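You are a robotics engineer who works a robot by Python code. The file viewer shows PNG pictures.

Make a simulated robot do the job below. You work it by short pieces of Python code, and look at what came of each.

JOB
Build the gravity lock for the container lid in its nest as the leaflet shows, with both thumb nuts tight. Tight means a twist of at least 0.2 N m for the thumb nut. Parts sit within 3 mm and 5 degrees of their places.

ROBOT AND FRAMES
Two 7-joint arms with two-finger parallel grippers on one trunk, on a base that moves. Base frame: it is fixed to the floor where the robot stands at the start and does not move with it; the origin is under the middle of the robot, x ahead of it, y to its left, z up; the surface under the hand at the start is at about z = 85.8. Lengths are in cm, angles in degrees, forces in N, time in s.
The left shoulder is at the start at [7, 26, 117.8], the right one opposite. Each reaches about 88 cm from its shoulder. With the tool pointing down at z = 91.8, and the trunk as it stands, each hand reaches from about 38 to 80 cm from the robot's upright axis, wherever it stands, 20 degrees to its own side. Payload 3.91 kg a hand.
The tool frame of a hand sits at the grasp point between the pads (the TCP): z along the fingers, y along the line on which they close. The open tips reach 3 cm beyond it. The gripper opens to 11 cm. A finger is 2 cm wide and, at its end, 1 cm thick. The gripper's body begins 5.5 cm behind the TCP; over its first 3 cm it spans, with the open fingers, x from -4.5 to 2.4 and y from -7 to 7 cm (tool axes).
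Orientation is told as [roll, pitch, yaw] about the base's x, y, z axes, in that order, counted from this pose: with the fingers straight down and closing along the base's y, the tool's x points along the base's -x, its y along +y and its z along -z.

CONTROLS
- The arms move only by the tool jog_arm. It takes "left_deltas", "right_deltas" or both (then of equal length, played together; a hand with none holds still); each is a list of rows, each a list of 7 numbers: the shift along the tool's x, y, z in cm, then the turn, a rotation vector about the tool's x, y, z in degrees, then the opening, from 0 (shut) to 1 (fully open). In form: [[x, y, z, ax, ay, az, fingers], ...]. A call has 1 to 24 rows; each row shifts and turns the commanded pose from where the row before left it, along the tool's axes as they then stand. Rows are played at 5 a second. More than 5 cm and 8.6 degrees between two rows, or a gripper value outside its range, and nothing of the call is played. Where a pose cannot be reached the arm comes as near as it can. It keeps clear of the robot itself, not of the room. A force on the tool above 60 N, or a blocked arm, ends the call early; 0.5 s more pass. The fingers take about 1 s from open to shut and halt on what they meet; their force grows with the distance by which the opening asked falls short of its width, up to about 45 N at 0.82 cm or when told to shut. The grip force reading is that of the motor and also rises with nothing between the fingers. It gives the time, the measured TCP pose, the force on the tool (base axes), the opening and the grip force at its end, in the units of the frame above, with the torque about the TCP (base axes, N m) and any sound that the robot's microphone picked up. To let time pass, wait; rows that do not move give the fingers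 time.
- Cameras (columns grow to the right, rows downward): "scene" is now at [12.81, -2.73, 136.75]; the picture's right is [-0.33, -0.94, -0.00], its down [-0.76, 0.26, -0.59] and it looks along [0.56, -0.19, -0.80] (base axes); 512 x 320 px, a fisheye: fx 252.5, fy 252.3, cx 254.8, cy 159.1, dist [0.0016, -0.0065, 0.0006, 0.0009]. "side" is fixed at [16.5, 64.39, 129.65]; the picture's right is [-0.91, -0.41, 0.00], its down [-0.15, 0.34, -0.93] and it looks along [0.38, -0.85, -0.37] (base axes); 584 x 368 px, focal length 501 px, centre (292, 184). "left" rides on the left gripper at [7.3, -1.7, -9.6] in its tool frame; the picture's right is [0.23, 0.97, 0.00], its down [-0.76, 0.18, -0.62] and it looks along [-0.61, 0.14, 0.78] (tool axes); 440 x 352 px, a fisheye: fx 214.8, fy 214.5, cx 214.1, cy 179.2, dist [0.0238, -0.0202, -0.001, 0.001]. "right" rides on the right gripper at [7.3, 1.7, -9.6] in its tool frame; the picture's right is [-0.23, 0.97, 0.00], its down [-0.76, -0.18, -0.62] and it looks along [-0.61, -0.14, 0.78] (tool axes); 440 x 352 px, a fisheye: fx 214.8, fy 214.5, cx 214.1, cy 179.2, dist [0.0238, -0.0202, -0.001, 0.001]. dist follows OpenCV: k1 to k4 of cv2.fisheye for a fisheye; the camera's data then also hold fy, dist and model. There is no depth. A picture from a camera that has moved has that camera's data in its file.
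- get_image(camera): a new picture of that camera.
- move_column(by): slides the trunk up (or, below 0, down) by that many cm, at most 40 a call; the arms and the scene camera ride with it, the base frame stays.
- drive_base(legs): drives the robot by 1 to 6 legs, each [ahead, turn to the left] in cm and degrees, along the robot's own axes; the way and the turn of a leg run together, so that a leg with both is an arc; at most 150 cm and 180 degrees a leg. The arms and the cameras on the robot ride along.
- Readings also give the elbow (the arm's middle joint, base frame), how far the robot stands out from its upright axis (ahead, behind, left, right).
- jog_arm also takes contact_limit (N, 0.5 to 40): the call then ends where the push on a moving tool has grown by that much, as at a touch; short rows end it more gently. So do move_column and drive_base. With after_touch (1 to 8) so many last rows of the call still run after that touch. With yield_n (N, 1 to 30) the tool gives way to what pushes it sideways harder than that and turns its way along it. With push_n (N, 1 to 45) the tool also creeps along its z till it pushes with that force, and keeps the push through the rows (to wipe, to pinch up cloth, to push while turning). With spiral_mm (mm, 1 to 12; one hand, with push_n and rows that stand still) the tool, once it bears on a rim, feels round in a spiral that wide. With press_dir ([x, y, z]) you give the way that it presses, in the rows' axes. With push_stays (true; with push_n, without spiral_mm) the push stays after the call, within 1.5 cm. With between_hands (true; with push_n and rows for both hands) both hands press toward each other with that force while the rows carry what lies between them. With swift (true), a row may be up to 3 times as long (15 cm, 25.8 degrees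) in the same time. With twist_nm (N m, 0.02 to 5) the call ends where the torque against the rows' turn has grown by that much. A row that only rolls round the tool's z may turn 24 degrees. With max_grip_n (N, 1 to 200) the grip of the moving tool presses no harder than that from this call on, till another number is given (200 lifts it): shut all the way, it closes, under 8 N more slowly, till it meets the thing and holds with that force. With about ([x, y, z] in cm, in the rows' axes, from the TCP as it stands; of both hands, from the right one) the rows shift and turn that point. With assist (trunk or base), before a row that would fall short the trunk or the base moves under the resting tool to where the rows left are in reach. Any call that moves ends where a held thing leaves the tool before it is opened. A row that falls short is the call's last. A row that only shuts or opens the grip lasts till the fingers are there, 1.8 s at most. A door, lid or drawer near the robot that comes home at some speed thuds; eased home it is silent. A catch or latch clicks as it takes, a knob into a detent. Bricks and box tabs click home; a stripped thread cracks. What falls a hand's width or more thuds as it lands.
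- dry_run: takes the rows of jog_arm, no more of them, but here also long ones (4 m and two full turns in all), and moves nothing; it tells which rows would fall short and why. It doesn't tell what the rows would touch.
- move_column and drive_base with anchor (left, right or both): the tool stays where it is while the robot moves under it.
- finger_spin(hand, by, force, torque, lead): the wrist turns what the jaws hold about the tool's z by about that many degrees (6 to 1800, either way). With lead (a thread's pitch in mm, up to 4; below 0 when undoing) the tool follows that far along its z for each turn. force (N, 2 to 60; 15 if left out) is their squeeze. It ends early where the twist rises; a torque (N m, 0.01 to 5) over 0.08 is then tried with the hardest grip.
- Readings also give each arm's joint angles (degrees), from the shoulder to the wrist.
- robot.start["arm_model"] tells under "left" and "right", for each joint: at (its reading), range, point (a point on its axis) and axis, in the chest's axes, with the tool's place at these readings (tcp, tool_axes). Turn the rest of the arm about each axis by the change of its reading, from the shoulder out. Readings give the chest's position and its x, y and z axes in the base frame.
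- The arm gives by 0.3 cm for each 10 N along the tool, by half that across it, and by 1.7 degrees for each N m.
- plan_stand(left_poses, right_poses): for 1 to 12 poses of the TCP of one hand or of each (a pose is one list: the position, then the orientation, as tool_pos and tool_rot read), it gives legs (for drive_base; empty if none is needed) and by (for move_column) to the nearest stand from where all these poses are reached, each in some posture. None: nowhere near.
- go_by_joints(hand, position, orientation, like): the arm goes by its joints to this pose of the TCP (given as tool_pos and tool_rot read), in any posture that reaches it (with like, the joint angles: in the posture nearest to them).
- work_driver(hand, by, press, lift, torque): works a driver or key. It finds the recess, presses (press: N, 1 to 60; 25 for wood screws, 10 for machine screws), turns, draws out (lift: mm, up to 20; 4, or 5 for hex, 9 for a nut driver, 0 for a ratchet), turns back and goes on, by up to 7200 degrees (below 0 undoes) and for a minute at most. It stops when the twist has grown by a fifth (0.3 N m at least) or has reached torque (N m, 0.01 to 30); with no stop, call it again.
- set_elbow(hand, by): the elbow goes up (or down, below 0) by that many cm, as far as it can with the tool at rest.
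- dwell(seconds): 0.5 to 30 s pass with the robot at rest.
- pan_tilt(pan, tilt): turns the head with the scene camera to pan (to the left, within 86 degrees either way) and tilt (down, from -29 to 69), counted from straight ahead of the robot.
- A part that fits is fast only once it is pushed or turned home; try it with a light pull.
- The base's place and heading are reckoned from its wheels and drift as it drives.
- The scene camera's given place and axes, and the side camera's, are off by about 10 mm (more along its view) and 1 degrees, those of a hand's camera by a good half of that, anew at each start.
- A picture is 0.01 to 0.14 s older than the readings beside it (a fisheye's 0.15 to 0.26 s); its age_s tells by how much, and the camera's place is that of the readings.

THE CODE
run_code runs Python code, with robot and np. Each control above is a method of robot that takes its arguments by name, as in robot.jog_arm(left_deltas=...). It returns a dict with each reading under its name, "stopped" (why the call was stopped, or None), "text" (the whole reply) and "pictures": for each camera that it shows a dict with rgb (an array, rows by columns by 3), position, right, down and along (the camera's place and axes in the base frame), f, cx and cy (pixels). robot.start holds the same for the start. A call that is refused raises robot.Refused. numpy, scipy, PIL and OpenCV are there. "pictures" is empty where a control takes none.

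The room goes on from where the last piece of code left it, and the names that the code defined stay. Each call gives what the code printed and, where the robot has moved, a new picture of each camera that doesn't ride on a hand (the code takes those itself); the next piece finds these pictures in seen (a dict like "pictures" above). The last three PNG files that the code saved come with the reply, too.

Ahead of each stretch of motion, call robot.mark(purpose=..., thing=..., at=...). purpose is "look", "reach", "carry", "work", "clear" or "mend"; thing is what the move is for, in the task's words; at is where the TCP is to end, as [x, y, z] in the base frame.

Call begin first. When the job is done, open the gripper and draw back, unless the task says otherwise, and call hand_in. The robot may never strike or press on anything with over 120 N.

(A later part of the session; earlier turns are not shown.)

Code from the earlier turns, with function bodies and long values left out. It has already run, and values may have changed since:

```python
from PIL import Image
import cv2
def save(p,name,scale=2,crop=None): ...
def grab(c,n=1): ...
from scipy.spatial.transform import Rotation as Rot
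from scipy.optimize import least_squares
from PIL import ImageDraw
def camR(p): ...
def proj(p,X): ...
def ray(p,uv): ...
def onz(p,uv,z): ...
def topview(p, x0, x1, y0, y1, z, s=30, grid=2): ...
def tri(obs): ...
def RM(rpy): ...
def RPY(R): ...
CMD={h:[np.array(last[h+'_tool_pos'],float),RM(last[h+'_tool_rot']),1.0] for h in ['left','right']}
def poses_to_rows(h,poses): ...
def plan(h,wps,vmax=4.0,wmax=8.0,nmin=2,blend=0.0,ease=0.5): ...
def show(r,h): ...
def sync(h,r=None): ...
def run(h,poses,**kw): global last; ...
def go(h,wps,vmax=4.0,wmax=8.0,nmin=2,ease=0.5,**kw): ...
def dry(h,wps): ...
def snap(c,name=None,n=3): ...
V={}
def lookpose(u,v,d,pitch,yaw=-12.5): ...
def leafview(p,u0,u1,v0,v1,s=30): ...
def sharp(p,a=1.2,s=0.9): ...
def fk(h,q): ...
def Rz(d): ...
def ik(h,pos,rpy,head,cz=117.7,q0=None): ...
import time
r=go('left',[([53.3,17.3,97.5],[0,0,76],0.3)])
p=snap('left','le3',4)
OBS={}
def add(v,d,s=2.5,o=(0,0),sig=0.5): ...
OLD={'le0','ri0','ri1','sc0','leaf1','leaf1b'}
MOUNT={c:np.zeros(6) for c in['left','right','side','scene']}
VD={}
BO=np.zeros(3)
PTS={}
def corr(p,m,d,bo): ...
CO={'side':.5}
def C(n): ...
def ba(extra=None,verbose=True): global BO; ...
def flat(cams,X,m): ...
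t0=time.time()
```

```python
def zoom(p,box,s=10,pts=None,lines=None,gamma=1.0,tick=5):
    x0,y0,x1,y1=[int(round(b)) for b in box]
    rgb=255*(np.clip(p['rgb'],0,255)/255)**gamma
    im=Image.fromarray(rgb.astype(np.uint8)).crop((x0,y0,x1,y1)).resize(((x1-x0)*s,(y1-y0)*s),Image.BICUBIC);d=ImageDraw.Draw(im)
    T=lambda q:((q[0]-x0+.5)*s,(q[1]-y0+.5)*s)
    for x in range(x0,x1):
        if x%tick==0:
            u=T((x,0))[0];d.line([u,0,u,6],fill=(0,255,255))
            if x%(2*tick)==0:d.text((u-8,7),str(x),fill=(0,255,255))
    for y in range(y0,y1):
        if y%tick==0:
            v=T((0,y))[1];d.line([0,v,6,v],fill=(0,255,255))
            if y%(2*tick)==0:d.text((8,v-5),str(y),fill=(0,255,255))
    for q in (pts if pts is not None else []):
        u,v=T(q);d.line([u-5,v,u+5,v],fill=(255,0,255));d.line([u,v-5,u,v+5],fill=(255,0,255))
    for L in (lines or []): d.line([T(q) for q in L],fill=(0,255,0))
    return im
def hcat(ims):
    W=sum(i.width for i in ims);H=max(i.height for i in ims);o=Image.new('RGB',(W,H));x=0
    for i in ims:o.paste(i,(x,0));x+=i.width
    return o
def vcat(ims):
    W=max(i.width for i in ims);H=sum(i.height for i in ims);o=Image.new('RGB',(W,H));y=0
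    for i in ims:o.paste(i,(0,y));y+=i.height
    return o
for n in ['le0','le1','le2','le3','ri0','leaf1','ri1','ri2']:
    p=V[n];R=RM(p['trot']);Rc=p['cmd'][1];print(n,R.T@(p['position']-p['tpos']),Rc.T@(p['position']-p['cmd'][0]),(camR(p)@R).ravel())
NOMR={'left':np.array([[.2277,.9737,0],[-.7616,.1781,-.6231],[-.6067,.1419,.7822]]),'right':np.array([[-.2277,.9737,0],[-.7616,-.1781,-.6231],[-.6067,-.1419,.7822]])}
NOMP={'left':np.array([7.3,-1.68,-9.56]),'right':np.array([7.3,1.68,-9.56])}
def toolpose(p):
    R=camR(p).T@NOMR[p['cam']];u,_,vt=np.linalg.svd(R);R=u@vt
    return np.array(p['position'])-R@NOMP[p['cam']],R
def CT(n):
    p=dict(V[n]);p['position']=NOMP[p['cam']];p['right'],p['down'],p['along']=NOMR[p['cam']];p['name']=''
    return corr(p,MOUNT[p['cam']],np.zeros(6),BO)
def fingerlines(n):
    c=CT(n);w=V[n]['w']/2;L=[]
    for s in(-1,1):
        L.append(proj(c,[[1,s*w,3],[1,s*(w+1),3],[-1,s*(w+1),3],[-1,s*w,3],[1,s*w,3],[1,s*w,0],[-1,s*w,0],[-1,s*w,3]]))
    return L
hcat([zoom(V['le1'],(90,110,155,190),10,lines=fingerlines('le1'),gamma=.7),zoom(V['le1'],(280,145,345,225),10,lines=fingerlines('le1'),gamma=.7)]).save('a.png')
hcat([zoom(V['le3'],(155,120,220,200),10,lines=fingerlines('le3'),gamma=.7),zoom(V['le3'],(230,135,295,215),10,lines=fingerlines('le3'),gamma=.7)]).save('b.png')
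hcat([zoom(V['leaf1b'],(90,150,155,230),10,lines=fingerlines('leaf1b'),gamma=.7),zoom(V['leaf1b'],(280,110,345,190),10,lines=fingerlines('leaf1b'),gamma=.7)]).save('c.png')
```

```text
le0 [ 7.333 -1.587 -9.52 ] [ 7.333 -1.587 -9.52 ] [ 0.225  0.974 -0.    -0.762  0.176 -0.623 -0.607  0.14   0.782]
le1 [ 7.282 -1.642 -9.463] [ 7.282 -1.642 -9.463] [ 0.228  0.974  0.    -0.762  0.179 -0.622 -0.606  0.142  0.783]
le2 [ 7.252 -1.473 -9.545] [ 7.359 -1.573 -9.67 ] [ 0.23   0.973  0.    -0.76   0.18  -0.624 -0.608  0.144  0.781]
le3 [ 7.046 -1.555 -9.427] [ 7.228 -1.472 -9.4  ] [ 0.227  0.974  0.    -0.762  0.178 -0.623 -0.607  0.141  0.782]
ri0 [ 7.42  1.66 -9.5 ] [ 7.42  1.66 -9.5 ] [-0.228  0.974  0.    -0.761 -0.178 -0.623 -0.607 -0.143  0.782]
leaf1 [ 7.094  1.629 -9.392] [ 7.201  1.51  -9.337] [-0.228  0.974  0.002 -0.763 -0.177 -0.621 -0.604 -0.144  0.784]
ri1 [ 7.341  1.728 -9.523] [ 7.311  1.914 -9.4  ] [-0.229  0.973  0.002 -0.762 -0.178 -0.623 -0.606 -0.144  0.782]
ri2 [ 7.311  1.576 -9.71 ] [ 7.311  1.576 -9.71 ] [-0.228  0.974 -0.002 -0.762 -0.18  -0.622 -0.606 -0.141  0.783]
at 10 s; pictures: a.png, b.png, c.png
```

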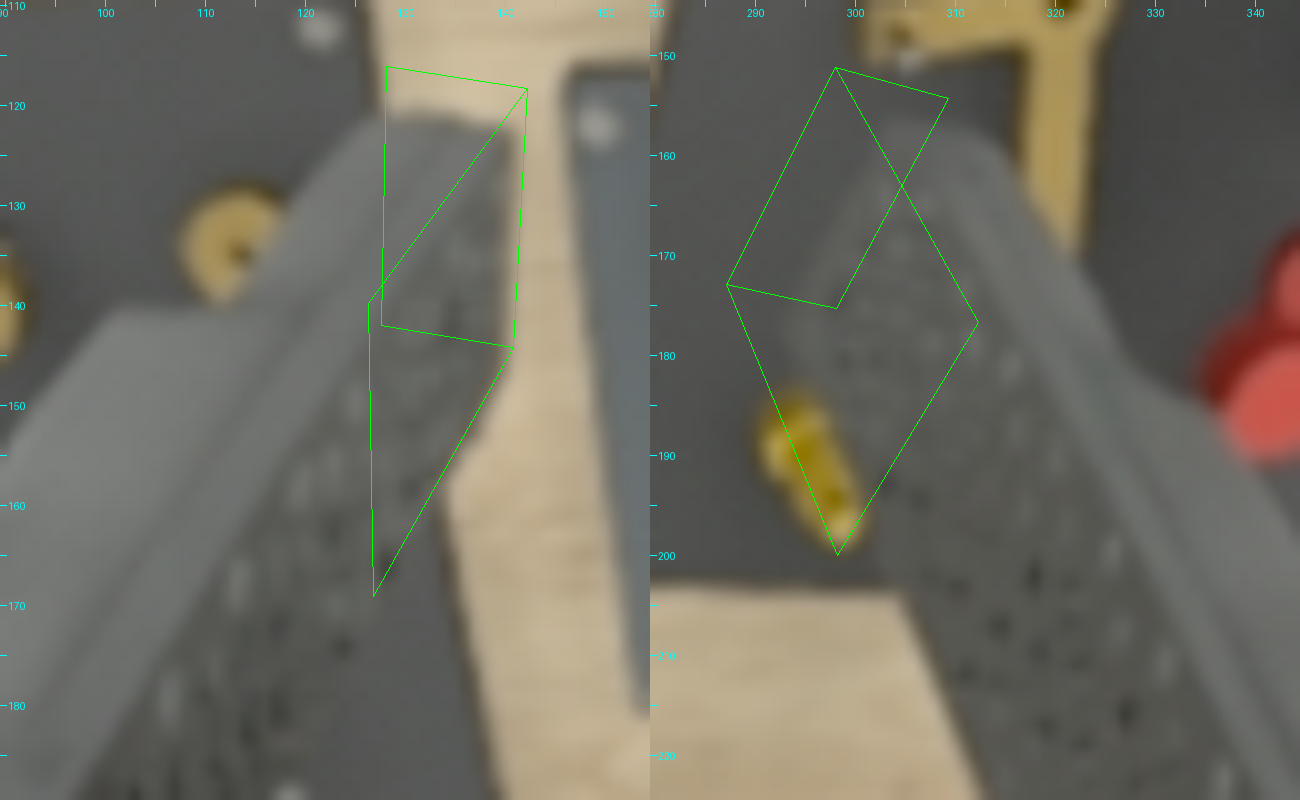

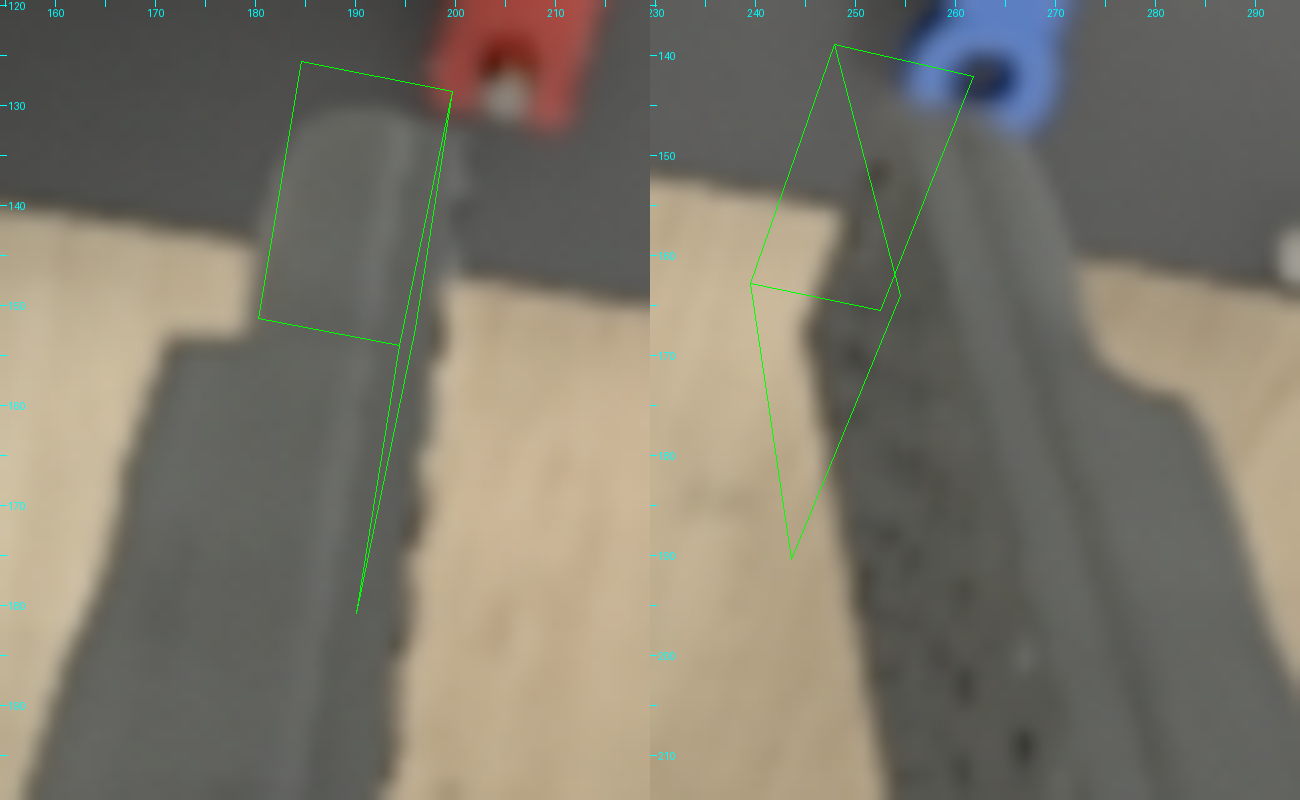

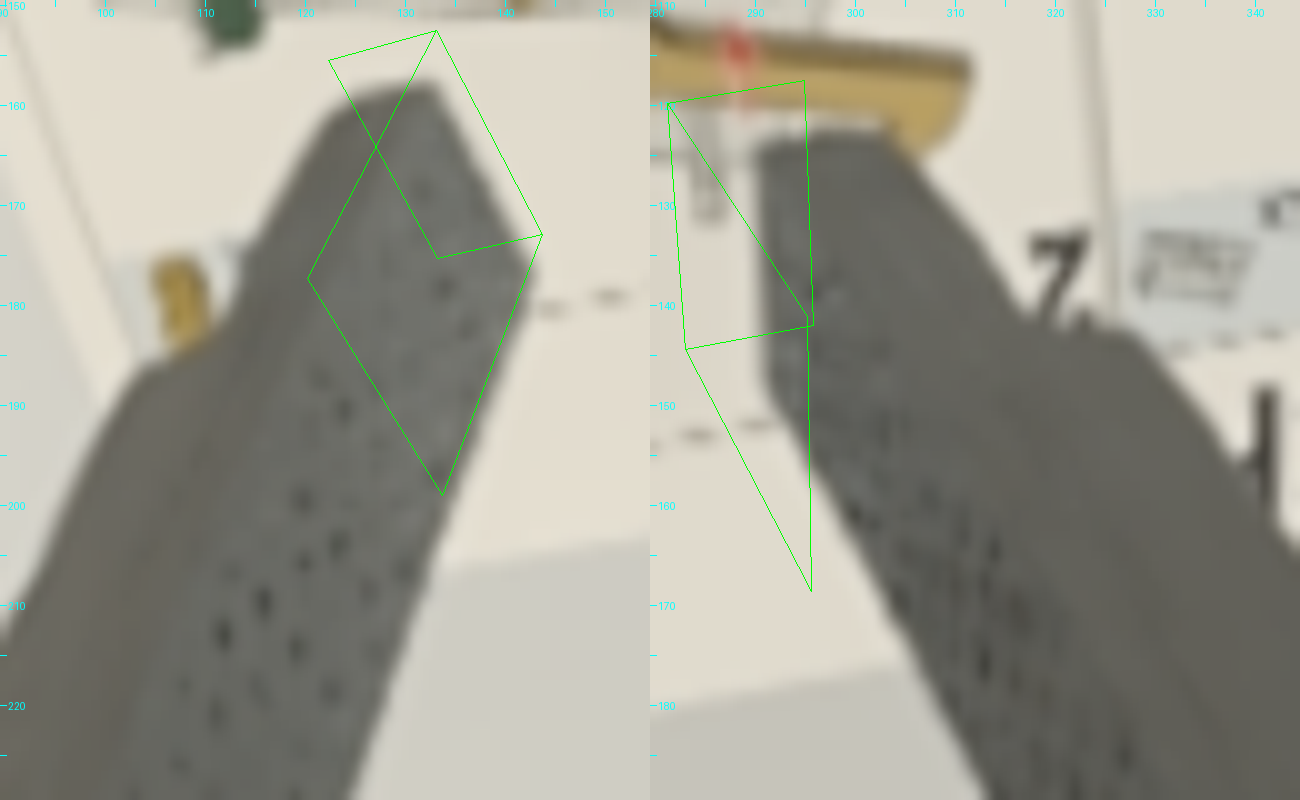

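```python
NOMP={'left':np.array([7.28,-1.66,-9.56]),'right':np.array([7.28,1.66,-9.56])}
FO=[('left',11,1,-1,(141.5,122)),('left',11,-1,-1,(140.2,146.5)),('left',11,1,1,(303.3,156.3)),('left',11,-1,1,(292.3,177)),('left',3.28,1,-1,(200.7,132)),('left',3.28,-1,1,(244.6,167)),
    ('right',11,1,-1,(133,157)),('right',11,-1,-1,(143.5,177)),('right',11,1,1,(290,123.8)),('right',11,-1,1,(290.8,148.8))]
SO={'left':np.array([(204,585),(397,629),(829,664),(930,659)])/2.5-.5,'right':np.array([(192,656),(297,656),(697,612),(867,572)])/2.5-.5}
def camtool(c,m):
    p=dict(V['le0']);p['cam']=c;p['position']=NOMP[c];p['right'],p['down'],p['along']=NOMR[c];p['name']=''
    return corr(p,m,np.zeros(6),BO)
XP=np.array([1,0,3, 2.4,5.8,-7, 2.4,3.5,-7.])
def handres(m,xp):
    cam={c:camtool(c,m[c]) for c in('left','right')};o=[]
    for c,w,sx,sy,uv in FO:o.append((proj(cam[c],[sx*xp[0],sy*(w/2+xp[1]),xp[2]])-uv)/.7)
    S=np.array([[xp[3],-xp[4],xp[5]],[xp[6],-xp[7],xp[8]],[xp[6],xp[7],xp[8]],[xp[3],xp[4],xp[5]]])
    for c in cam:o.append(((proj(cam[c],S)-SO[c])/.6).ravel())
    o.append((xp[:3]-[1,0,3])/[.05,.08,.1]);o.append((xp[[3,6]]-2.4)/.15)
    return np.concatenate(o)
def ba(extra=None,verbose=True,show_pts=True):
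    global BO,XP
    vs=sorted({v for v,k in OBS});ks=sorted({k for v,k in OBS});ks=[k for k in ks if sum(1 for v in vs if (v,k) in OBS)>1]
    for k in ks:
        if k not in PTS: PTS[k]=tri([(C(v),OBS[(v,k)][0]) for v in vs if (v,k) in OBS])[0]
    cs=list(MOUNT);x0=np.concatenate([MOUNT[c] for c in cs]+[BO,XP]+[VD.get(v,np.zeros(6)) for v in vs]+[PTS[k] for k in ks])
    idx={v:[i for i,k in enumerate(ks) if (v,k) in OBS] for v in vs}
    uv={v:np.array([OBS[(v,ks[i])][0] for i in idx[v]]) for v in vs};sg={v:np.array([OBS[(v,ks[i])][1] for i in idx[v]])[:,None] for v in vs}
    def un(x): return dict(zip(cs,x[:24].reshape(4,6))),x[24:27],x[27:36],dict(zip(vs,x[36:36+6*len(vs)].reshape(-1,6))),x[36+6*len(vs):].reshape(-1,3)
    def f(x):
        m,bo,xp,vd,X=un(x);out=[];cams={}
        for v in vs:
            q=cams[v]=corr(V[v],m[V[v]['cam']],vd[v],bo)
            if len(idx[v]): out.append(((proj(q,X[idx[v]])-uv[v])/sg[v]).ravel())
            out.append(vd[v]/[.07,.07,.07,.1,.1,.1])
        for c in cs: out.append(m[c]/(.5 if c in('left','right') else 1.0))
        out.append(bo/[.4,.4,.6]);out.append(handres(m,xp))
        if extra: out.append(extra(cams,dict(zip(ks,X)),m))
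        return np.concatenate(out)
    s=least_squares(f,x0,loss='soft_l1',f_scale=2,max_nfev=20)
    m,BO,XP,vd,X=un(s.x);MOUNT.update(m);VD.update(vd);PTS.update(dict(zip(ks,X)))
    sd=np.sqrt(np.diag(np.linalg.pinv(s.jac.T@s.jac)));ms,_,_,_,Xs=un(sd)
    if verbose:
        print('cost',s.cost,len(s.fun),'BO',BO,'XP',XP,'hand rms',np.sqrt((handres(m,XP)**2).mean()))
        for c in cs:print(c,MOUNT[c],ms[c])
        for v in vs:print(v,VD[v],'rms',np.sqrt(((proj(C(v),X[idx[v]])-uv[v])**2).mean()).round(2) if len(idx[v]) else None)
        if show_pts:
            for i,k in enumerate(ks):print(k,X[i],Xs[i])
ba(flat)
print(handres(MOUNT,XP))
topview(C('le3'),44,62,5,24,87.1,55,1).save('a.png')
```

```text
cost 47.04122769880172 315 BO [0.138 0.008 0.338] XP [ 0.971  0.124  2.874  2.415  4.596 -6.673  2.403  2.531 -6.67 ] hand rms 0.5914261586366193
left [-0.553  0.027  0.182 -0.11   0.554 -0.077] [0.032 0.082 0.125 0.149 0.112 0.097]
right [ 0.192 -0.109 -0.449  0.577 -0.211 -0.588] [0.03  0.085 0.128 0.186 0.115 0.097]
side [ 0.093 -0.014  0.443 -0.091  0.321  0.543] [0.275 0.336 0.28  0.213 0.203 0.2  ]
scene [ 0. -0. -0.  0. -0. -0.] [1. 1. 1. 1. 1. 1.]
le0 [-0.023 -0.01   0.036 -0.039 -0.005  0.025] rms 0.28
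le1 [-0.005 -0.021  0.014 -0.005 -0.017 -0.089] rms 0.38
le2 [ 0.021  0.028 -0.038 -0.062  0.011  0.079] rms 0.28
le3 [-0.039 -0.02  -0.01  -0.033  0.047 -0.039] rms 0.17
ri0 [-0.028  0.012  0.031 -0.011  0.028 -0.02 ] rms 0.29
ri1 [ 0.058 -0.002  0.061  0.061 -0.143 -0.056] rms 0.2
ri2 [ 0.018  0.015 -0.034  0.011 -0.003 -0.002] rms 0.37
si0 [ 0.    -0.002 -0.001 -0.002  0.003  0.005] rms 0.26
A [39.133  0.007 86.194] [0.077 0.075 0.159]
B [60.748 -4.676 86.207] [0.145 0.114 0.161]
C [65.816 18.97  86.208] [0.123 0.123 0.16 ]
D [44.188 23.619 86.217] [0.086 0.111 0.158]
E [39.879 -6.073 86.592] [0.081 0.071 0.162]
F [ 35.245 -27.7    86.586] [0.099 0.082 0.161]
G [ 49.09  -30.729  86.587] [0.119 0.087 0.162]
H [53.754 -9.05  86.595] [0.113 0.095 0.162]
I [ 32.047 -32.961  86.224] [0.102 0.084 0.159]
J [ 27.008 -56.59   86.203] [0.128 0.108 0.16 ]
K [ 48.526 -61.303  86.195] [0.179 0.143 0.162]
L [ 53.605 -37.675  86.203] [0.143 0.099 0.16 ]
gr [59.507  7.847 87.351] [0.096 0.092 0.177]
hk [45.     6.665 86.762] [0.077 0.077 0.162]
k1 [ 54.54  -28.378  85.355] [0.138 0.103 0.175]
k2 [ 54.307 -24.014  85.343] [0.131 0.096 0.176]
l1 [47.42  14.478 87.38 ] [0.08  0.09  0.167]
l2 [48.744 20.689 87.353] [0.085 0.107 0.166]
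rd [53.603 15.093 86.728] [0.084 0.095 0.17 ]
wt [56.695 14.285 87.738] [0.088 0.095 0.171]
[-0.125 -0.026  0.014  1.584  0.345 -0.531  0.321 -0.104 -0.257  0.65   0.093  0.105  0.543  0.056  0.723  0.122 -0.676 -0.791 -0.127 -1.822 -0.063 -0.42
  0.029 -0.496 -0.063  0.241  0.064  0.452  0.064  0.419 -0.076  0.475 -0.088 -0.038 -0.223 -0.177 -0.583  1.547 -1.264  0.099  0.019]
at 10 s; pictures: a.png
```

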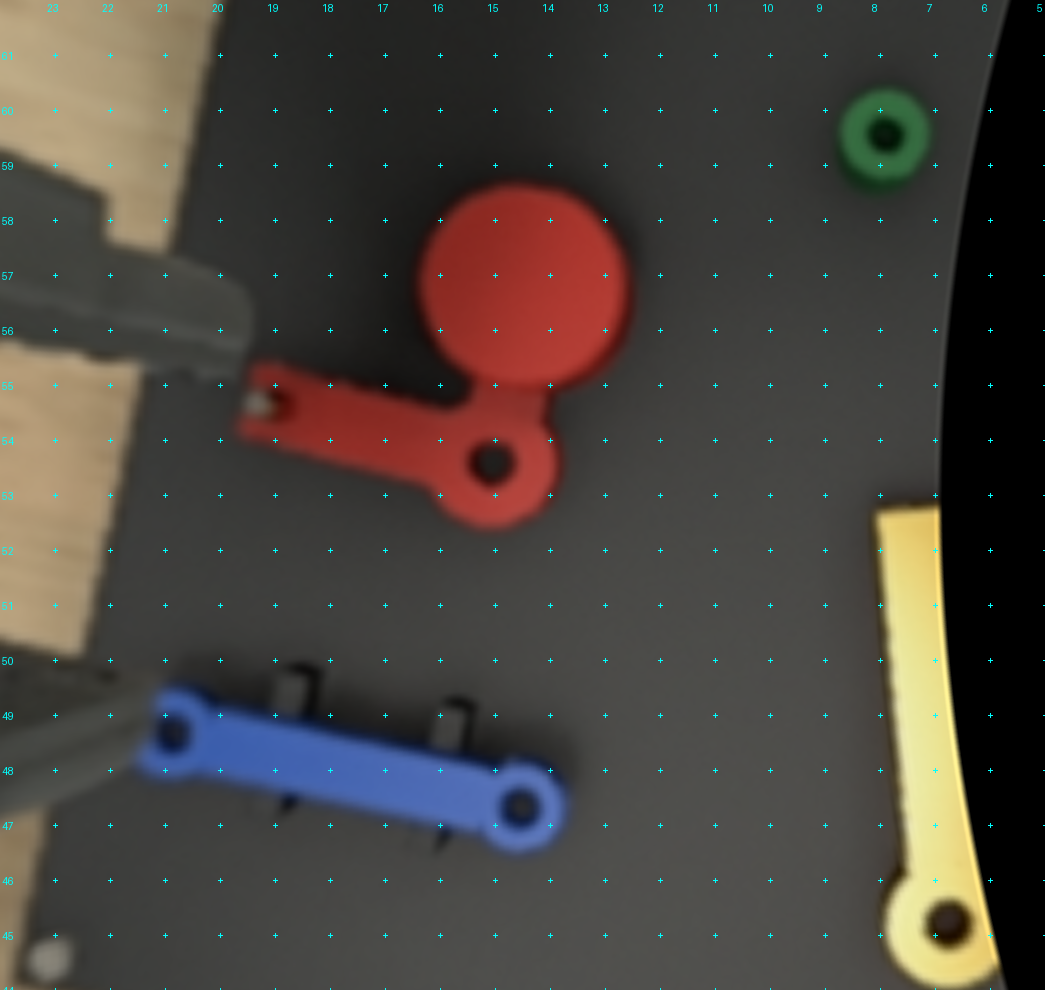

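```python
def dirv(a): return np.array([np.cos(np.radians(a)),np.sin(np.radians(a)),0])
g=PTS['rd']+2.95*dirv(75.5);g[2]=91.5;print(g)
r=go('left',[(g,[0,0,75.5],0.22)],vmax=2.5)
p=snap('left','le4',4);snap('side','si4',2);save(p,'a.png',2.5)
for k in ['C','D','rd','wt','l1','l2','gr']:print(k,(proj(C('le4'),PTS[k])+.5)*2.5)
zoom(V['si4'],(150,260,260,345),8).save('b.png')
```

```text
[54.342 17.949 91.5  ]
t 11.2 stop None | pos [54.23, 17.95, 91.48] rot [0.2, -0.3, 75.7] F [0.0, 0.1, 0.2] T [0.03, -0.03, 0.01] w 2.38 gf 0.0 q [113.0, 52.5, -124.2, 120.8, -70.0, 4.2, -107.8] | cmd [54.342 17.949 91.5  ] [ 0.   0.  75.5]
C [226.011 379.036]
D [812.108 469.095]
rd [579.382 248.18 ]
wt [456.687 233.4  ]
l1 [805.864 244.299]
l2 [727.244 427.002]
gr [324.813  -1.31 ]
at 11 s; pictures: scene, side, a.png, b.png
```

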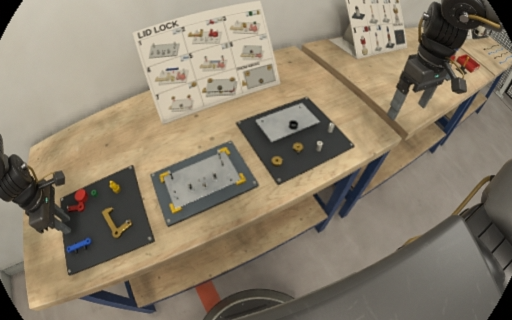

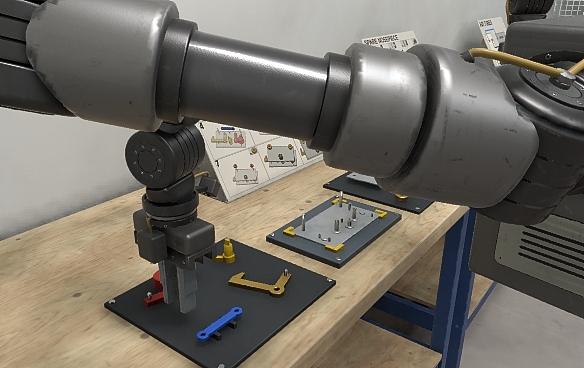

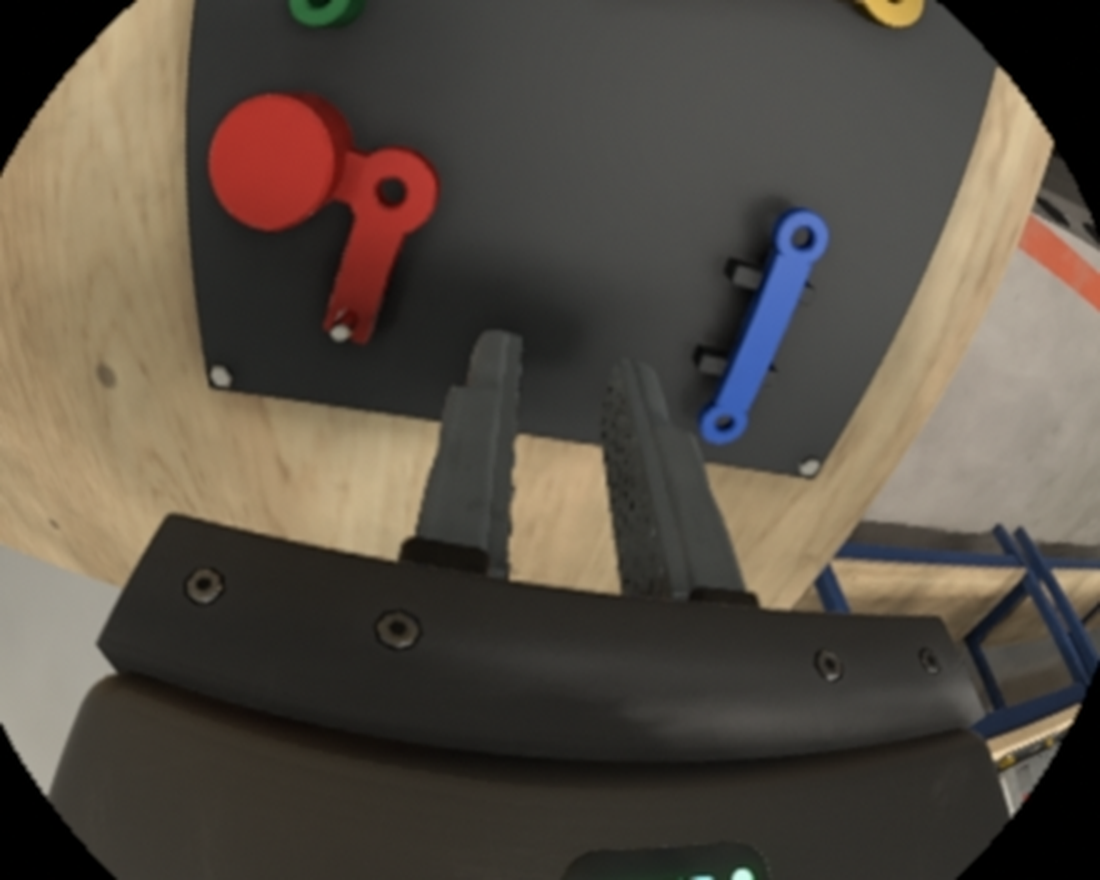

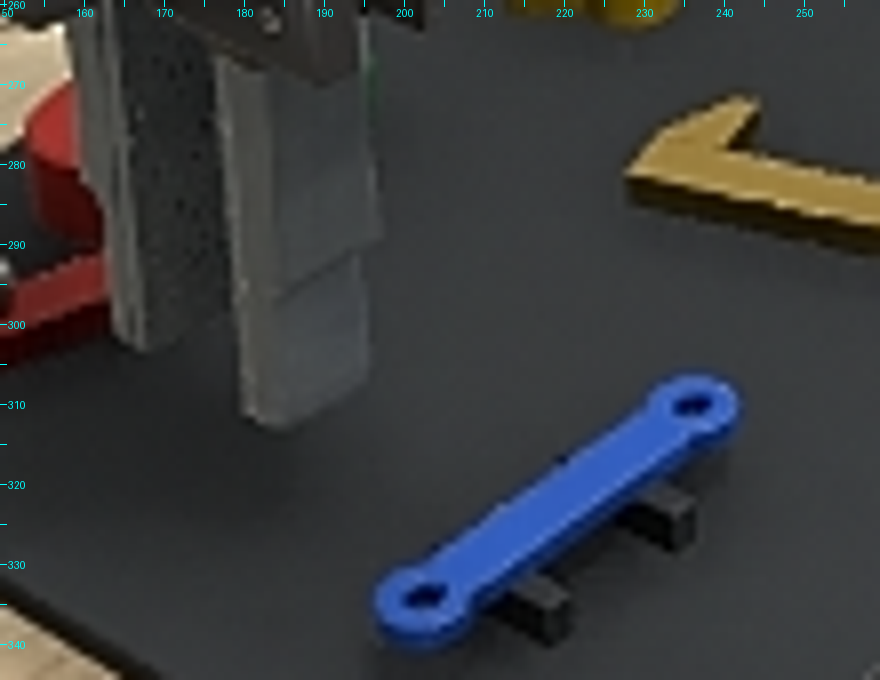

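```python
p=snap('left','le5',4)
print('change',np.abs(V['le5']['rgb']-V['le4']['rgb']).max(),V['le5']['position'],V['le4']['position'])
add('le5',dict(C=(220,377),D=(809,467),l1=(802,236),l2=(724,422)))
ba(flat,show_pts=False)
topview(C('le5'),52,65,9,22,PTS['rd'][2],70,1).save('a.png')
print(PTS['rd'],PTS['C'],onz(C('le5'),np.array([391,190])/2.5-.5,PTS['rd'][2]))
def TP(n):
    # tool pose in the map frame, from the corrected camera
    c=C(n);t=CT(n);R=camR(c).T@camR(t);u,_,vt=np.linalg.svd(R);R=u@vt
    return c['position']-R@t['position'],R
print(TP('le5')[0],RPY(TP('le5')[1]))
```

```text
change 11.5 [ 54.    10.57 100.93] [ 54.    10.57 100.93]
cost 50.88448840113761 329 BO [0.158 0.011 0.306] XP [ 0.968  0.109  2.868  2.412  4.574 -6.654  2.403  2.517 -6.653] hand rms 0.5944191079881234
left [-0.54   0.029  0.222 -0.117  0.607 -0.11 ] [0.032 0.083 0.125 0.146 0.109 0.096]
right [ 0.19  -0.104 -0.406  0.549 -0.209 -0.602] [0.03  0.086 0.127 0.183 0.114 0.097]
side [ 0.027 -0.025  0.465 -0.086  0.285  0.505] [0.27  0.328 0.266 0.21  0.201 0.197]
scene [-0.  0.  0.  0.  0. -0.] [1. 1. 1. 1. 1. 1.]
le0 [-0.018 -0.009  0.032 -0.041 -0.008  0.036] rms 0.28
le1 [ 0.002 -0.022  0.015 -0.004 -0.027 -0.096] rms 0.39
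le2 [ 0.033  0.009 -0.037 -0.072 -0.     0.059] rms 0.26
le3 [ 0.007 -0.08  -0.006 -0.063  0.002 -0.037] rms 0.17
le5 [-0.071  0.079 -0.006  0.023  0.061 -0.003] rms 0.22
ri0 [-0.029  0.01   0.035 -0.012  0.028 -0.025] rms 0.29
ri1 [ 0.055 -0.001  0.063  0.063 -0.139 -0.056] rms 0.21
ri2 [ 0.017  0.015 -0.034  0.011 -0.003 -0.006] rms 0.37
si0 [ 0.001 -0.002 -0.001 -0.002  0.003  0.004] rms 0.28
[53.664 15.046 86.703] [65.907 18.927 86.196] [58.405 13.31  86.703]
[54.097 18.165 91.404] [ 0.193 -0.273 75.717]
at 11 s; pictures: a.png
```

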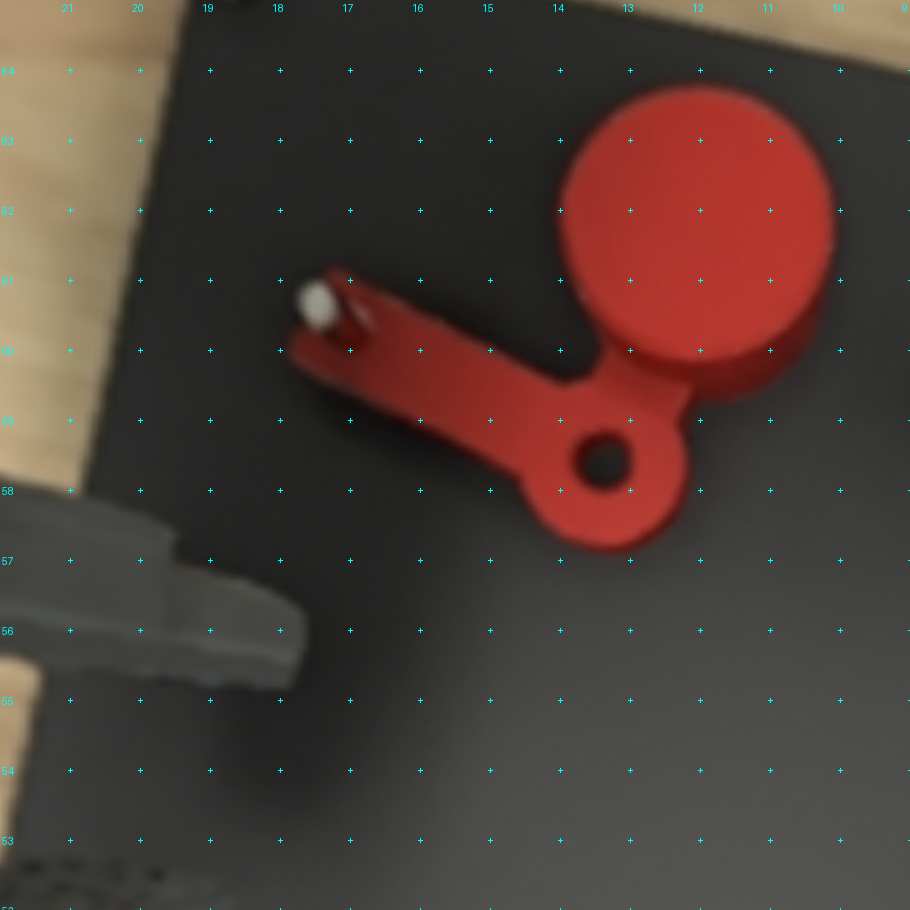

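```python
hub=np.array([58.4,13.35,86.7]);g=hub+2.95*dirv(63);g[2]=91.1
robot.mark(purpose='reach',thing='weight lever',at=[float(g[0]),float(g[1]),89.3])
r=go('left',[(g+[.15,-.12,0],[0,0,63],0.22)],vmax=2.5)
p=snap('left','le6',4);save(p,'a.png',2.5)
def toolview(n,z,x0=-3,x1=6,y0=-5,y1=5,s=80,marks=(),circles=(),gamma=.8):
    # plane z (tool frame) ; picture up = tool +x, right = tool +y
    c=CT(n);xs=x1-(np.arange(int((x1-x0)*s))+.5)/s; ys=y0+(np.arange(int((y1-y0)*s))+.5)/s
    X=np.stack(np.broadcast_arrays(xs[:,None],ys[None,:],z),-1);uv=proj(c,X).astype(np.float32)
    im=cv2.remap(np.clip(c['rgb'],0,255).astype(np.float32),uv[...,0],uv[...,1],cv2.INTER_CUBIC)
    im=Image.fromarray((255*(np.clip(im,0,255)/255)**gamma).astype(np.uint8));d=ImageDraw.Draw(im)
    T=lambda x,y:((y-y0)*s,(x1-x)*s)
    for x in range(int(np.ceil(x0)),int(np.floor(x1))+1):
        d.text((2,T(x,0)[1]-5),str(x),fill=(0,255,255))
        for y in range(int(np.ceil(y0)),int(np.floor(y1))+1):
            u,v=T(x,y);d.line([u-3,v,u+3,v],fill=(0,255,255));d.line([u,v-3,u,v+3],fill=(0,255,255))
    for y in range(int(np.ceil(y0)),int(np.floor(y1))+1):d.text((T(0,y)[0]-4,2),str(y),fill=(0,255,255))
    w=V[n]['w']/2
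    for sg in(-1,1):d.line([T(1,sg*w),T(1,sg*(w+1)),T(-1,sg*(w+1)),T(-1,sg*w),T(1,sg*w)],fill=(0,255,0))
    for x,y,rr in circles:
        u,v=T(x,y);d.ellipse([u-rr*s,v-rr*s,u+rr*s,v+rr*s],outline=(255,0,255))
    return im
t,R=TP('le6');print(t,RPY(R))
toolview('le6',t[2]-86.7).save('b.png')
```

```text
t 12.2 stop None | pos [59.59, 15.82, 90.89] rot [0.2, 0.0, 63.1] F [-0.2, 0.5, -1.0] T [-0.01, 0.0, 0.02] w 2.38 gf 0.1 q [111.2, 46.4, -125.8, 106.9, -66.9, 8.2, -127.7] | cmd [59.889 15.858 91.1  ] [ 0.  0. 63.]
[59.741 15.899 90.72 ] [ 0.146  0.031 63.087]
at 12 s; pictures: scene, side, a.png, b.png
```

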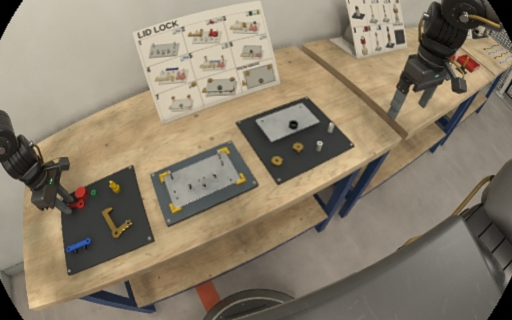

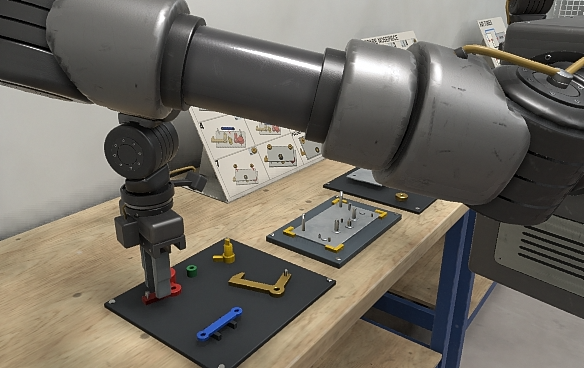

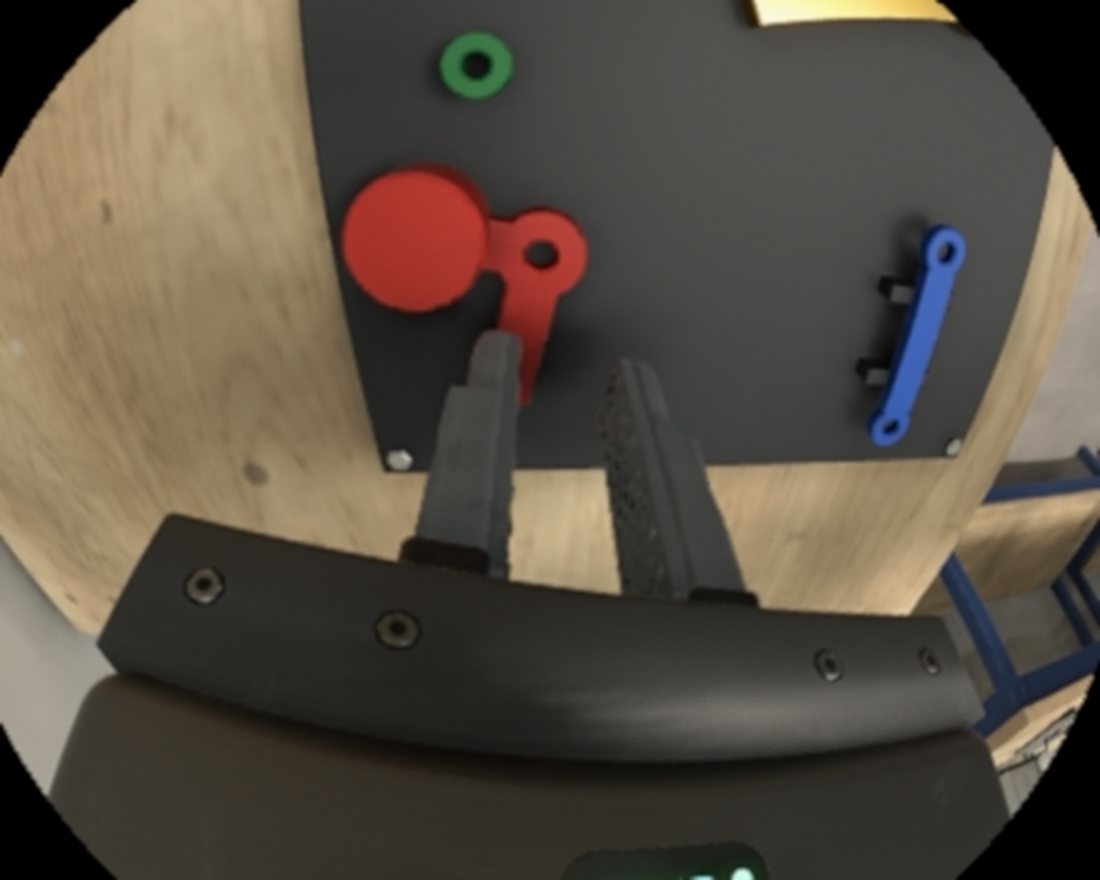

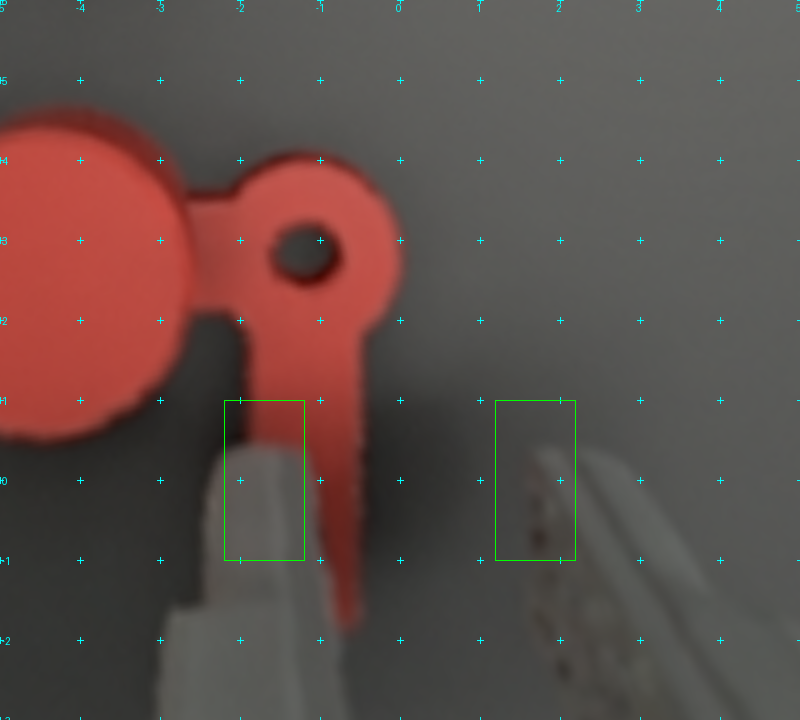

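```python
for k in ['C','D','l1','l2','gr']:print(k,(proj(C('le6'),PTS[k])+.5)*2.5)
add('le6',dict(C=(399,460),D=(954,447),l1=(945,250),l2=(889,426),gr=(477,65)))
ba(flat,verbose=False)
t,R=TP('le6');print(t,RPY(R),VD['le6'])
print(onz(C('le6'),np.array([541,253])/2.5-.5,PTS['rd'][2]),onz(C('le5'),np.array([391,190])/2.5-.5,PTS['rd'][2]),PTS['rd'])
snap('side','si6',2)
hcat([zoom(V[n],(130,260,215,335),6) for n in('si0','si4','si6')]).save('a.png')
# pin top of the lever at the start
print(tri([(C('si0'),np.array([391,433])/5+[95,225]-.5),(C('le3'),np.array([205.3,129.3]))]))
```

```text
C [403.929 464.751]
D [959.091 448.79 ]
l1 [953.571 254.316]
l2 [897.403 428.381]
gr [482.537  63.102]
[59.626 15.933 90.859] [ 0.197  0.018 63.139] [-0.102  0.027  0.135  0.035  0.039  0.051]
[59.399 12.898 86.642] [58.476 13.303 86.642] [53.709 15.066 86.642]
(array([54.743, 18.943, 87.802]), [array([0.28, 0.02]), array([-0.33,  0.22])])
at 12 s; pictures: a.png
```

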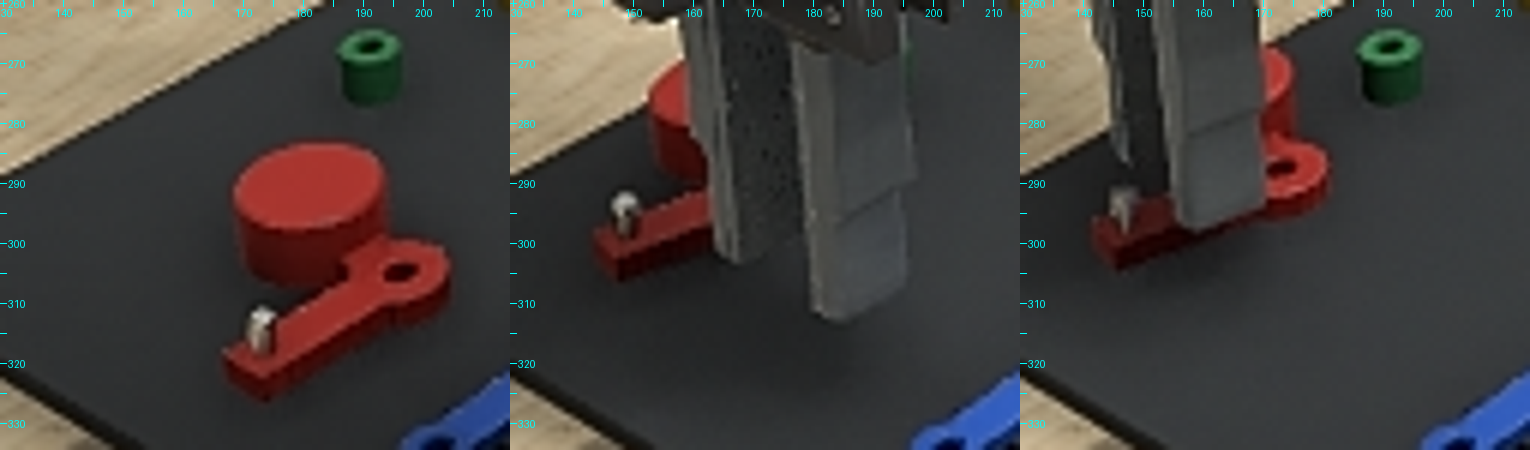

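```python
print(proj(C('si6'),[59.4,12.9,86.64]),V['si6']['age_s'],V['le6']['age_s'])
def fl_world(n,cam,zt=3.0):
    t,R=TP(n);w=V[n]['w']/2;L=[]
    for s in(-1,1):
        X=np.array([[1,s*w,zt],[1,s*(w+1),zt],[-1,s*(w+1),zt],[-1,s*w,zt],[1,s*w,zt],[1,s*w,0],[-1,s*w,0],[-1,s*w,zt]])@R.T+t
        L.append(proj(cam,X))
    return L
hcat([zoom(V['si4'],(140,270,205,325),11,lines=fl_world('le5',C('si4')),gamma=.7),zoom(V['si6'],(130,255,195,310),11,lines=fl_world('le6',C('si6')),gamma=.7)]).save('a.png')
```

```text
[172.979 287.503] 0.085 0.235
at 12 s; pictures: a.png
```

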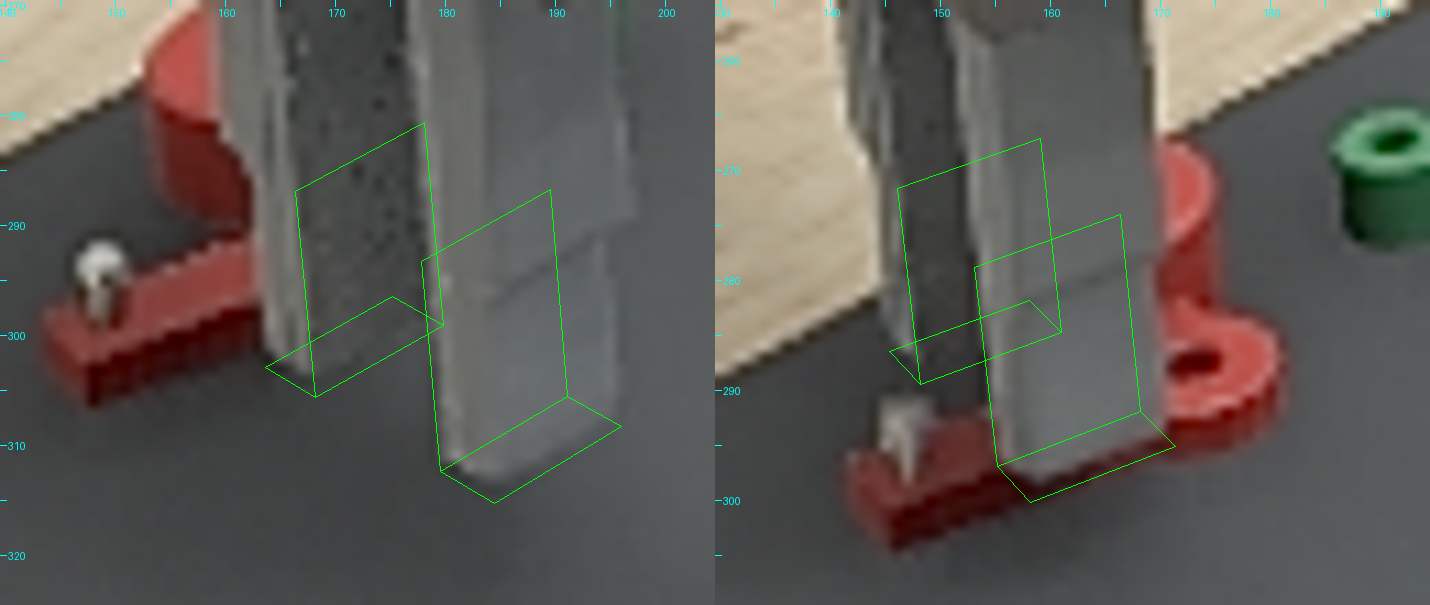

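```python
Rl=CMD['left'][1];g=CMD['left'][0]+Rl@[-.17,-1.15,0]
robot.mark(purpose='reach',thing='weight lever',at=[float(g[0]),float(g[1]),89.3])
p0=CMD['left'][0];gg=CMD['left'][2]
poses=[(p0+(g-p0)*.5,Rl,gg),(g+[0,0,-.1],Rl,gg)]+[(np.r_[g[:2],z],Rl,gg) for z in(90.6,90.15,89.8,89.55,89.4,89.28,89.16,89.04,88.92,88.8)]
r=run('left',poses,contact_limit=2.5)
print(r['text'])
p=snap('left','le7',4);save(p,'a.png',2.5)
toolview('le7',2.4).save('b.png');print(TP('le7')[0])
```

```text
t 15.2 stop None | pos [60.87, 15.46, 88.83] rot [0.1, 0.0, 63.2] F [0.2, -0.8, 0.5] T [0.01, 0.03, 0.02] w 2.38 gf 0.0 q [108.0, 45.1, -125.9, 103.2, -65.1, 7.2, -129.5] | cmd [60.991 15.488 88.8  ] [ 0.  0. 63.]
t: 15.2
left_tool_pos: [60.87, 15.46, 88.83]
left_tool_rot: [0.1, 0.0, 63.2]
left_force: [0.2, -0.8, 0.5]
left_ft_torque: [0.01, 0.03, 0.02]
left_grip_width: 2.38
left_grasp_force: 0.0
left_joint angles: [108.0, 45.1, -125.9, 103.2, -65.1, 7.2, -129.5]
left_elbow: [51.01, 34.78, 125.2]
right_tool_pos: [17.76, -58.41, 108.0]
right_tool_rot: [0.0, 0.0, -16.7]
right_force: [-1.1, 0.1, 0.4]
right_ft_torque: [-0.04, -0.01, 0.01]
right_grip_width: 10.99
right_grasp_force: 0.0
right_joint angles: [-13.7, 126.0, 15.6, 120.8, -69.5, 28.8, 130.7]
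right_elbow: [-6.47, -57.81, 139.34]
left joints allow a turn about the tool's z of: [40.0, -300.0]
trunk travel left (down, up): [-68.8, 25.2]
robot x, y, heading: [0.26, 0.43, -21.8]
stands out: [56.6, 28.4, 59.3, 64.6]
chest position: [0.08, 0.04, 117.76]
chest axes: [[0.93, -0.3676, -0.0001], [0.3676, 0.93, 0.0001], [0.0001, -0.0001, 1.0]]
head pan, tilt: [-19.2, 53.6]
[60.742 15.482 88.669]
at 15 s; pictures: scene, side, a.png, b.png
```

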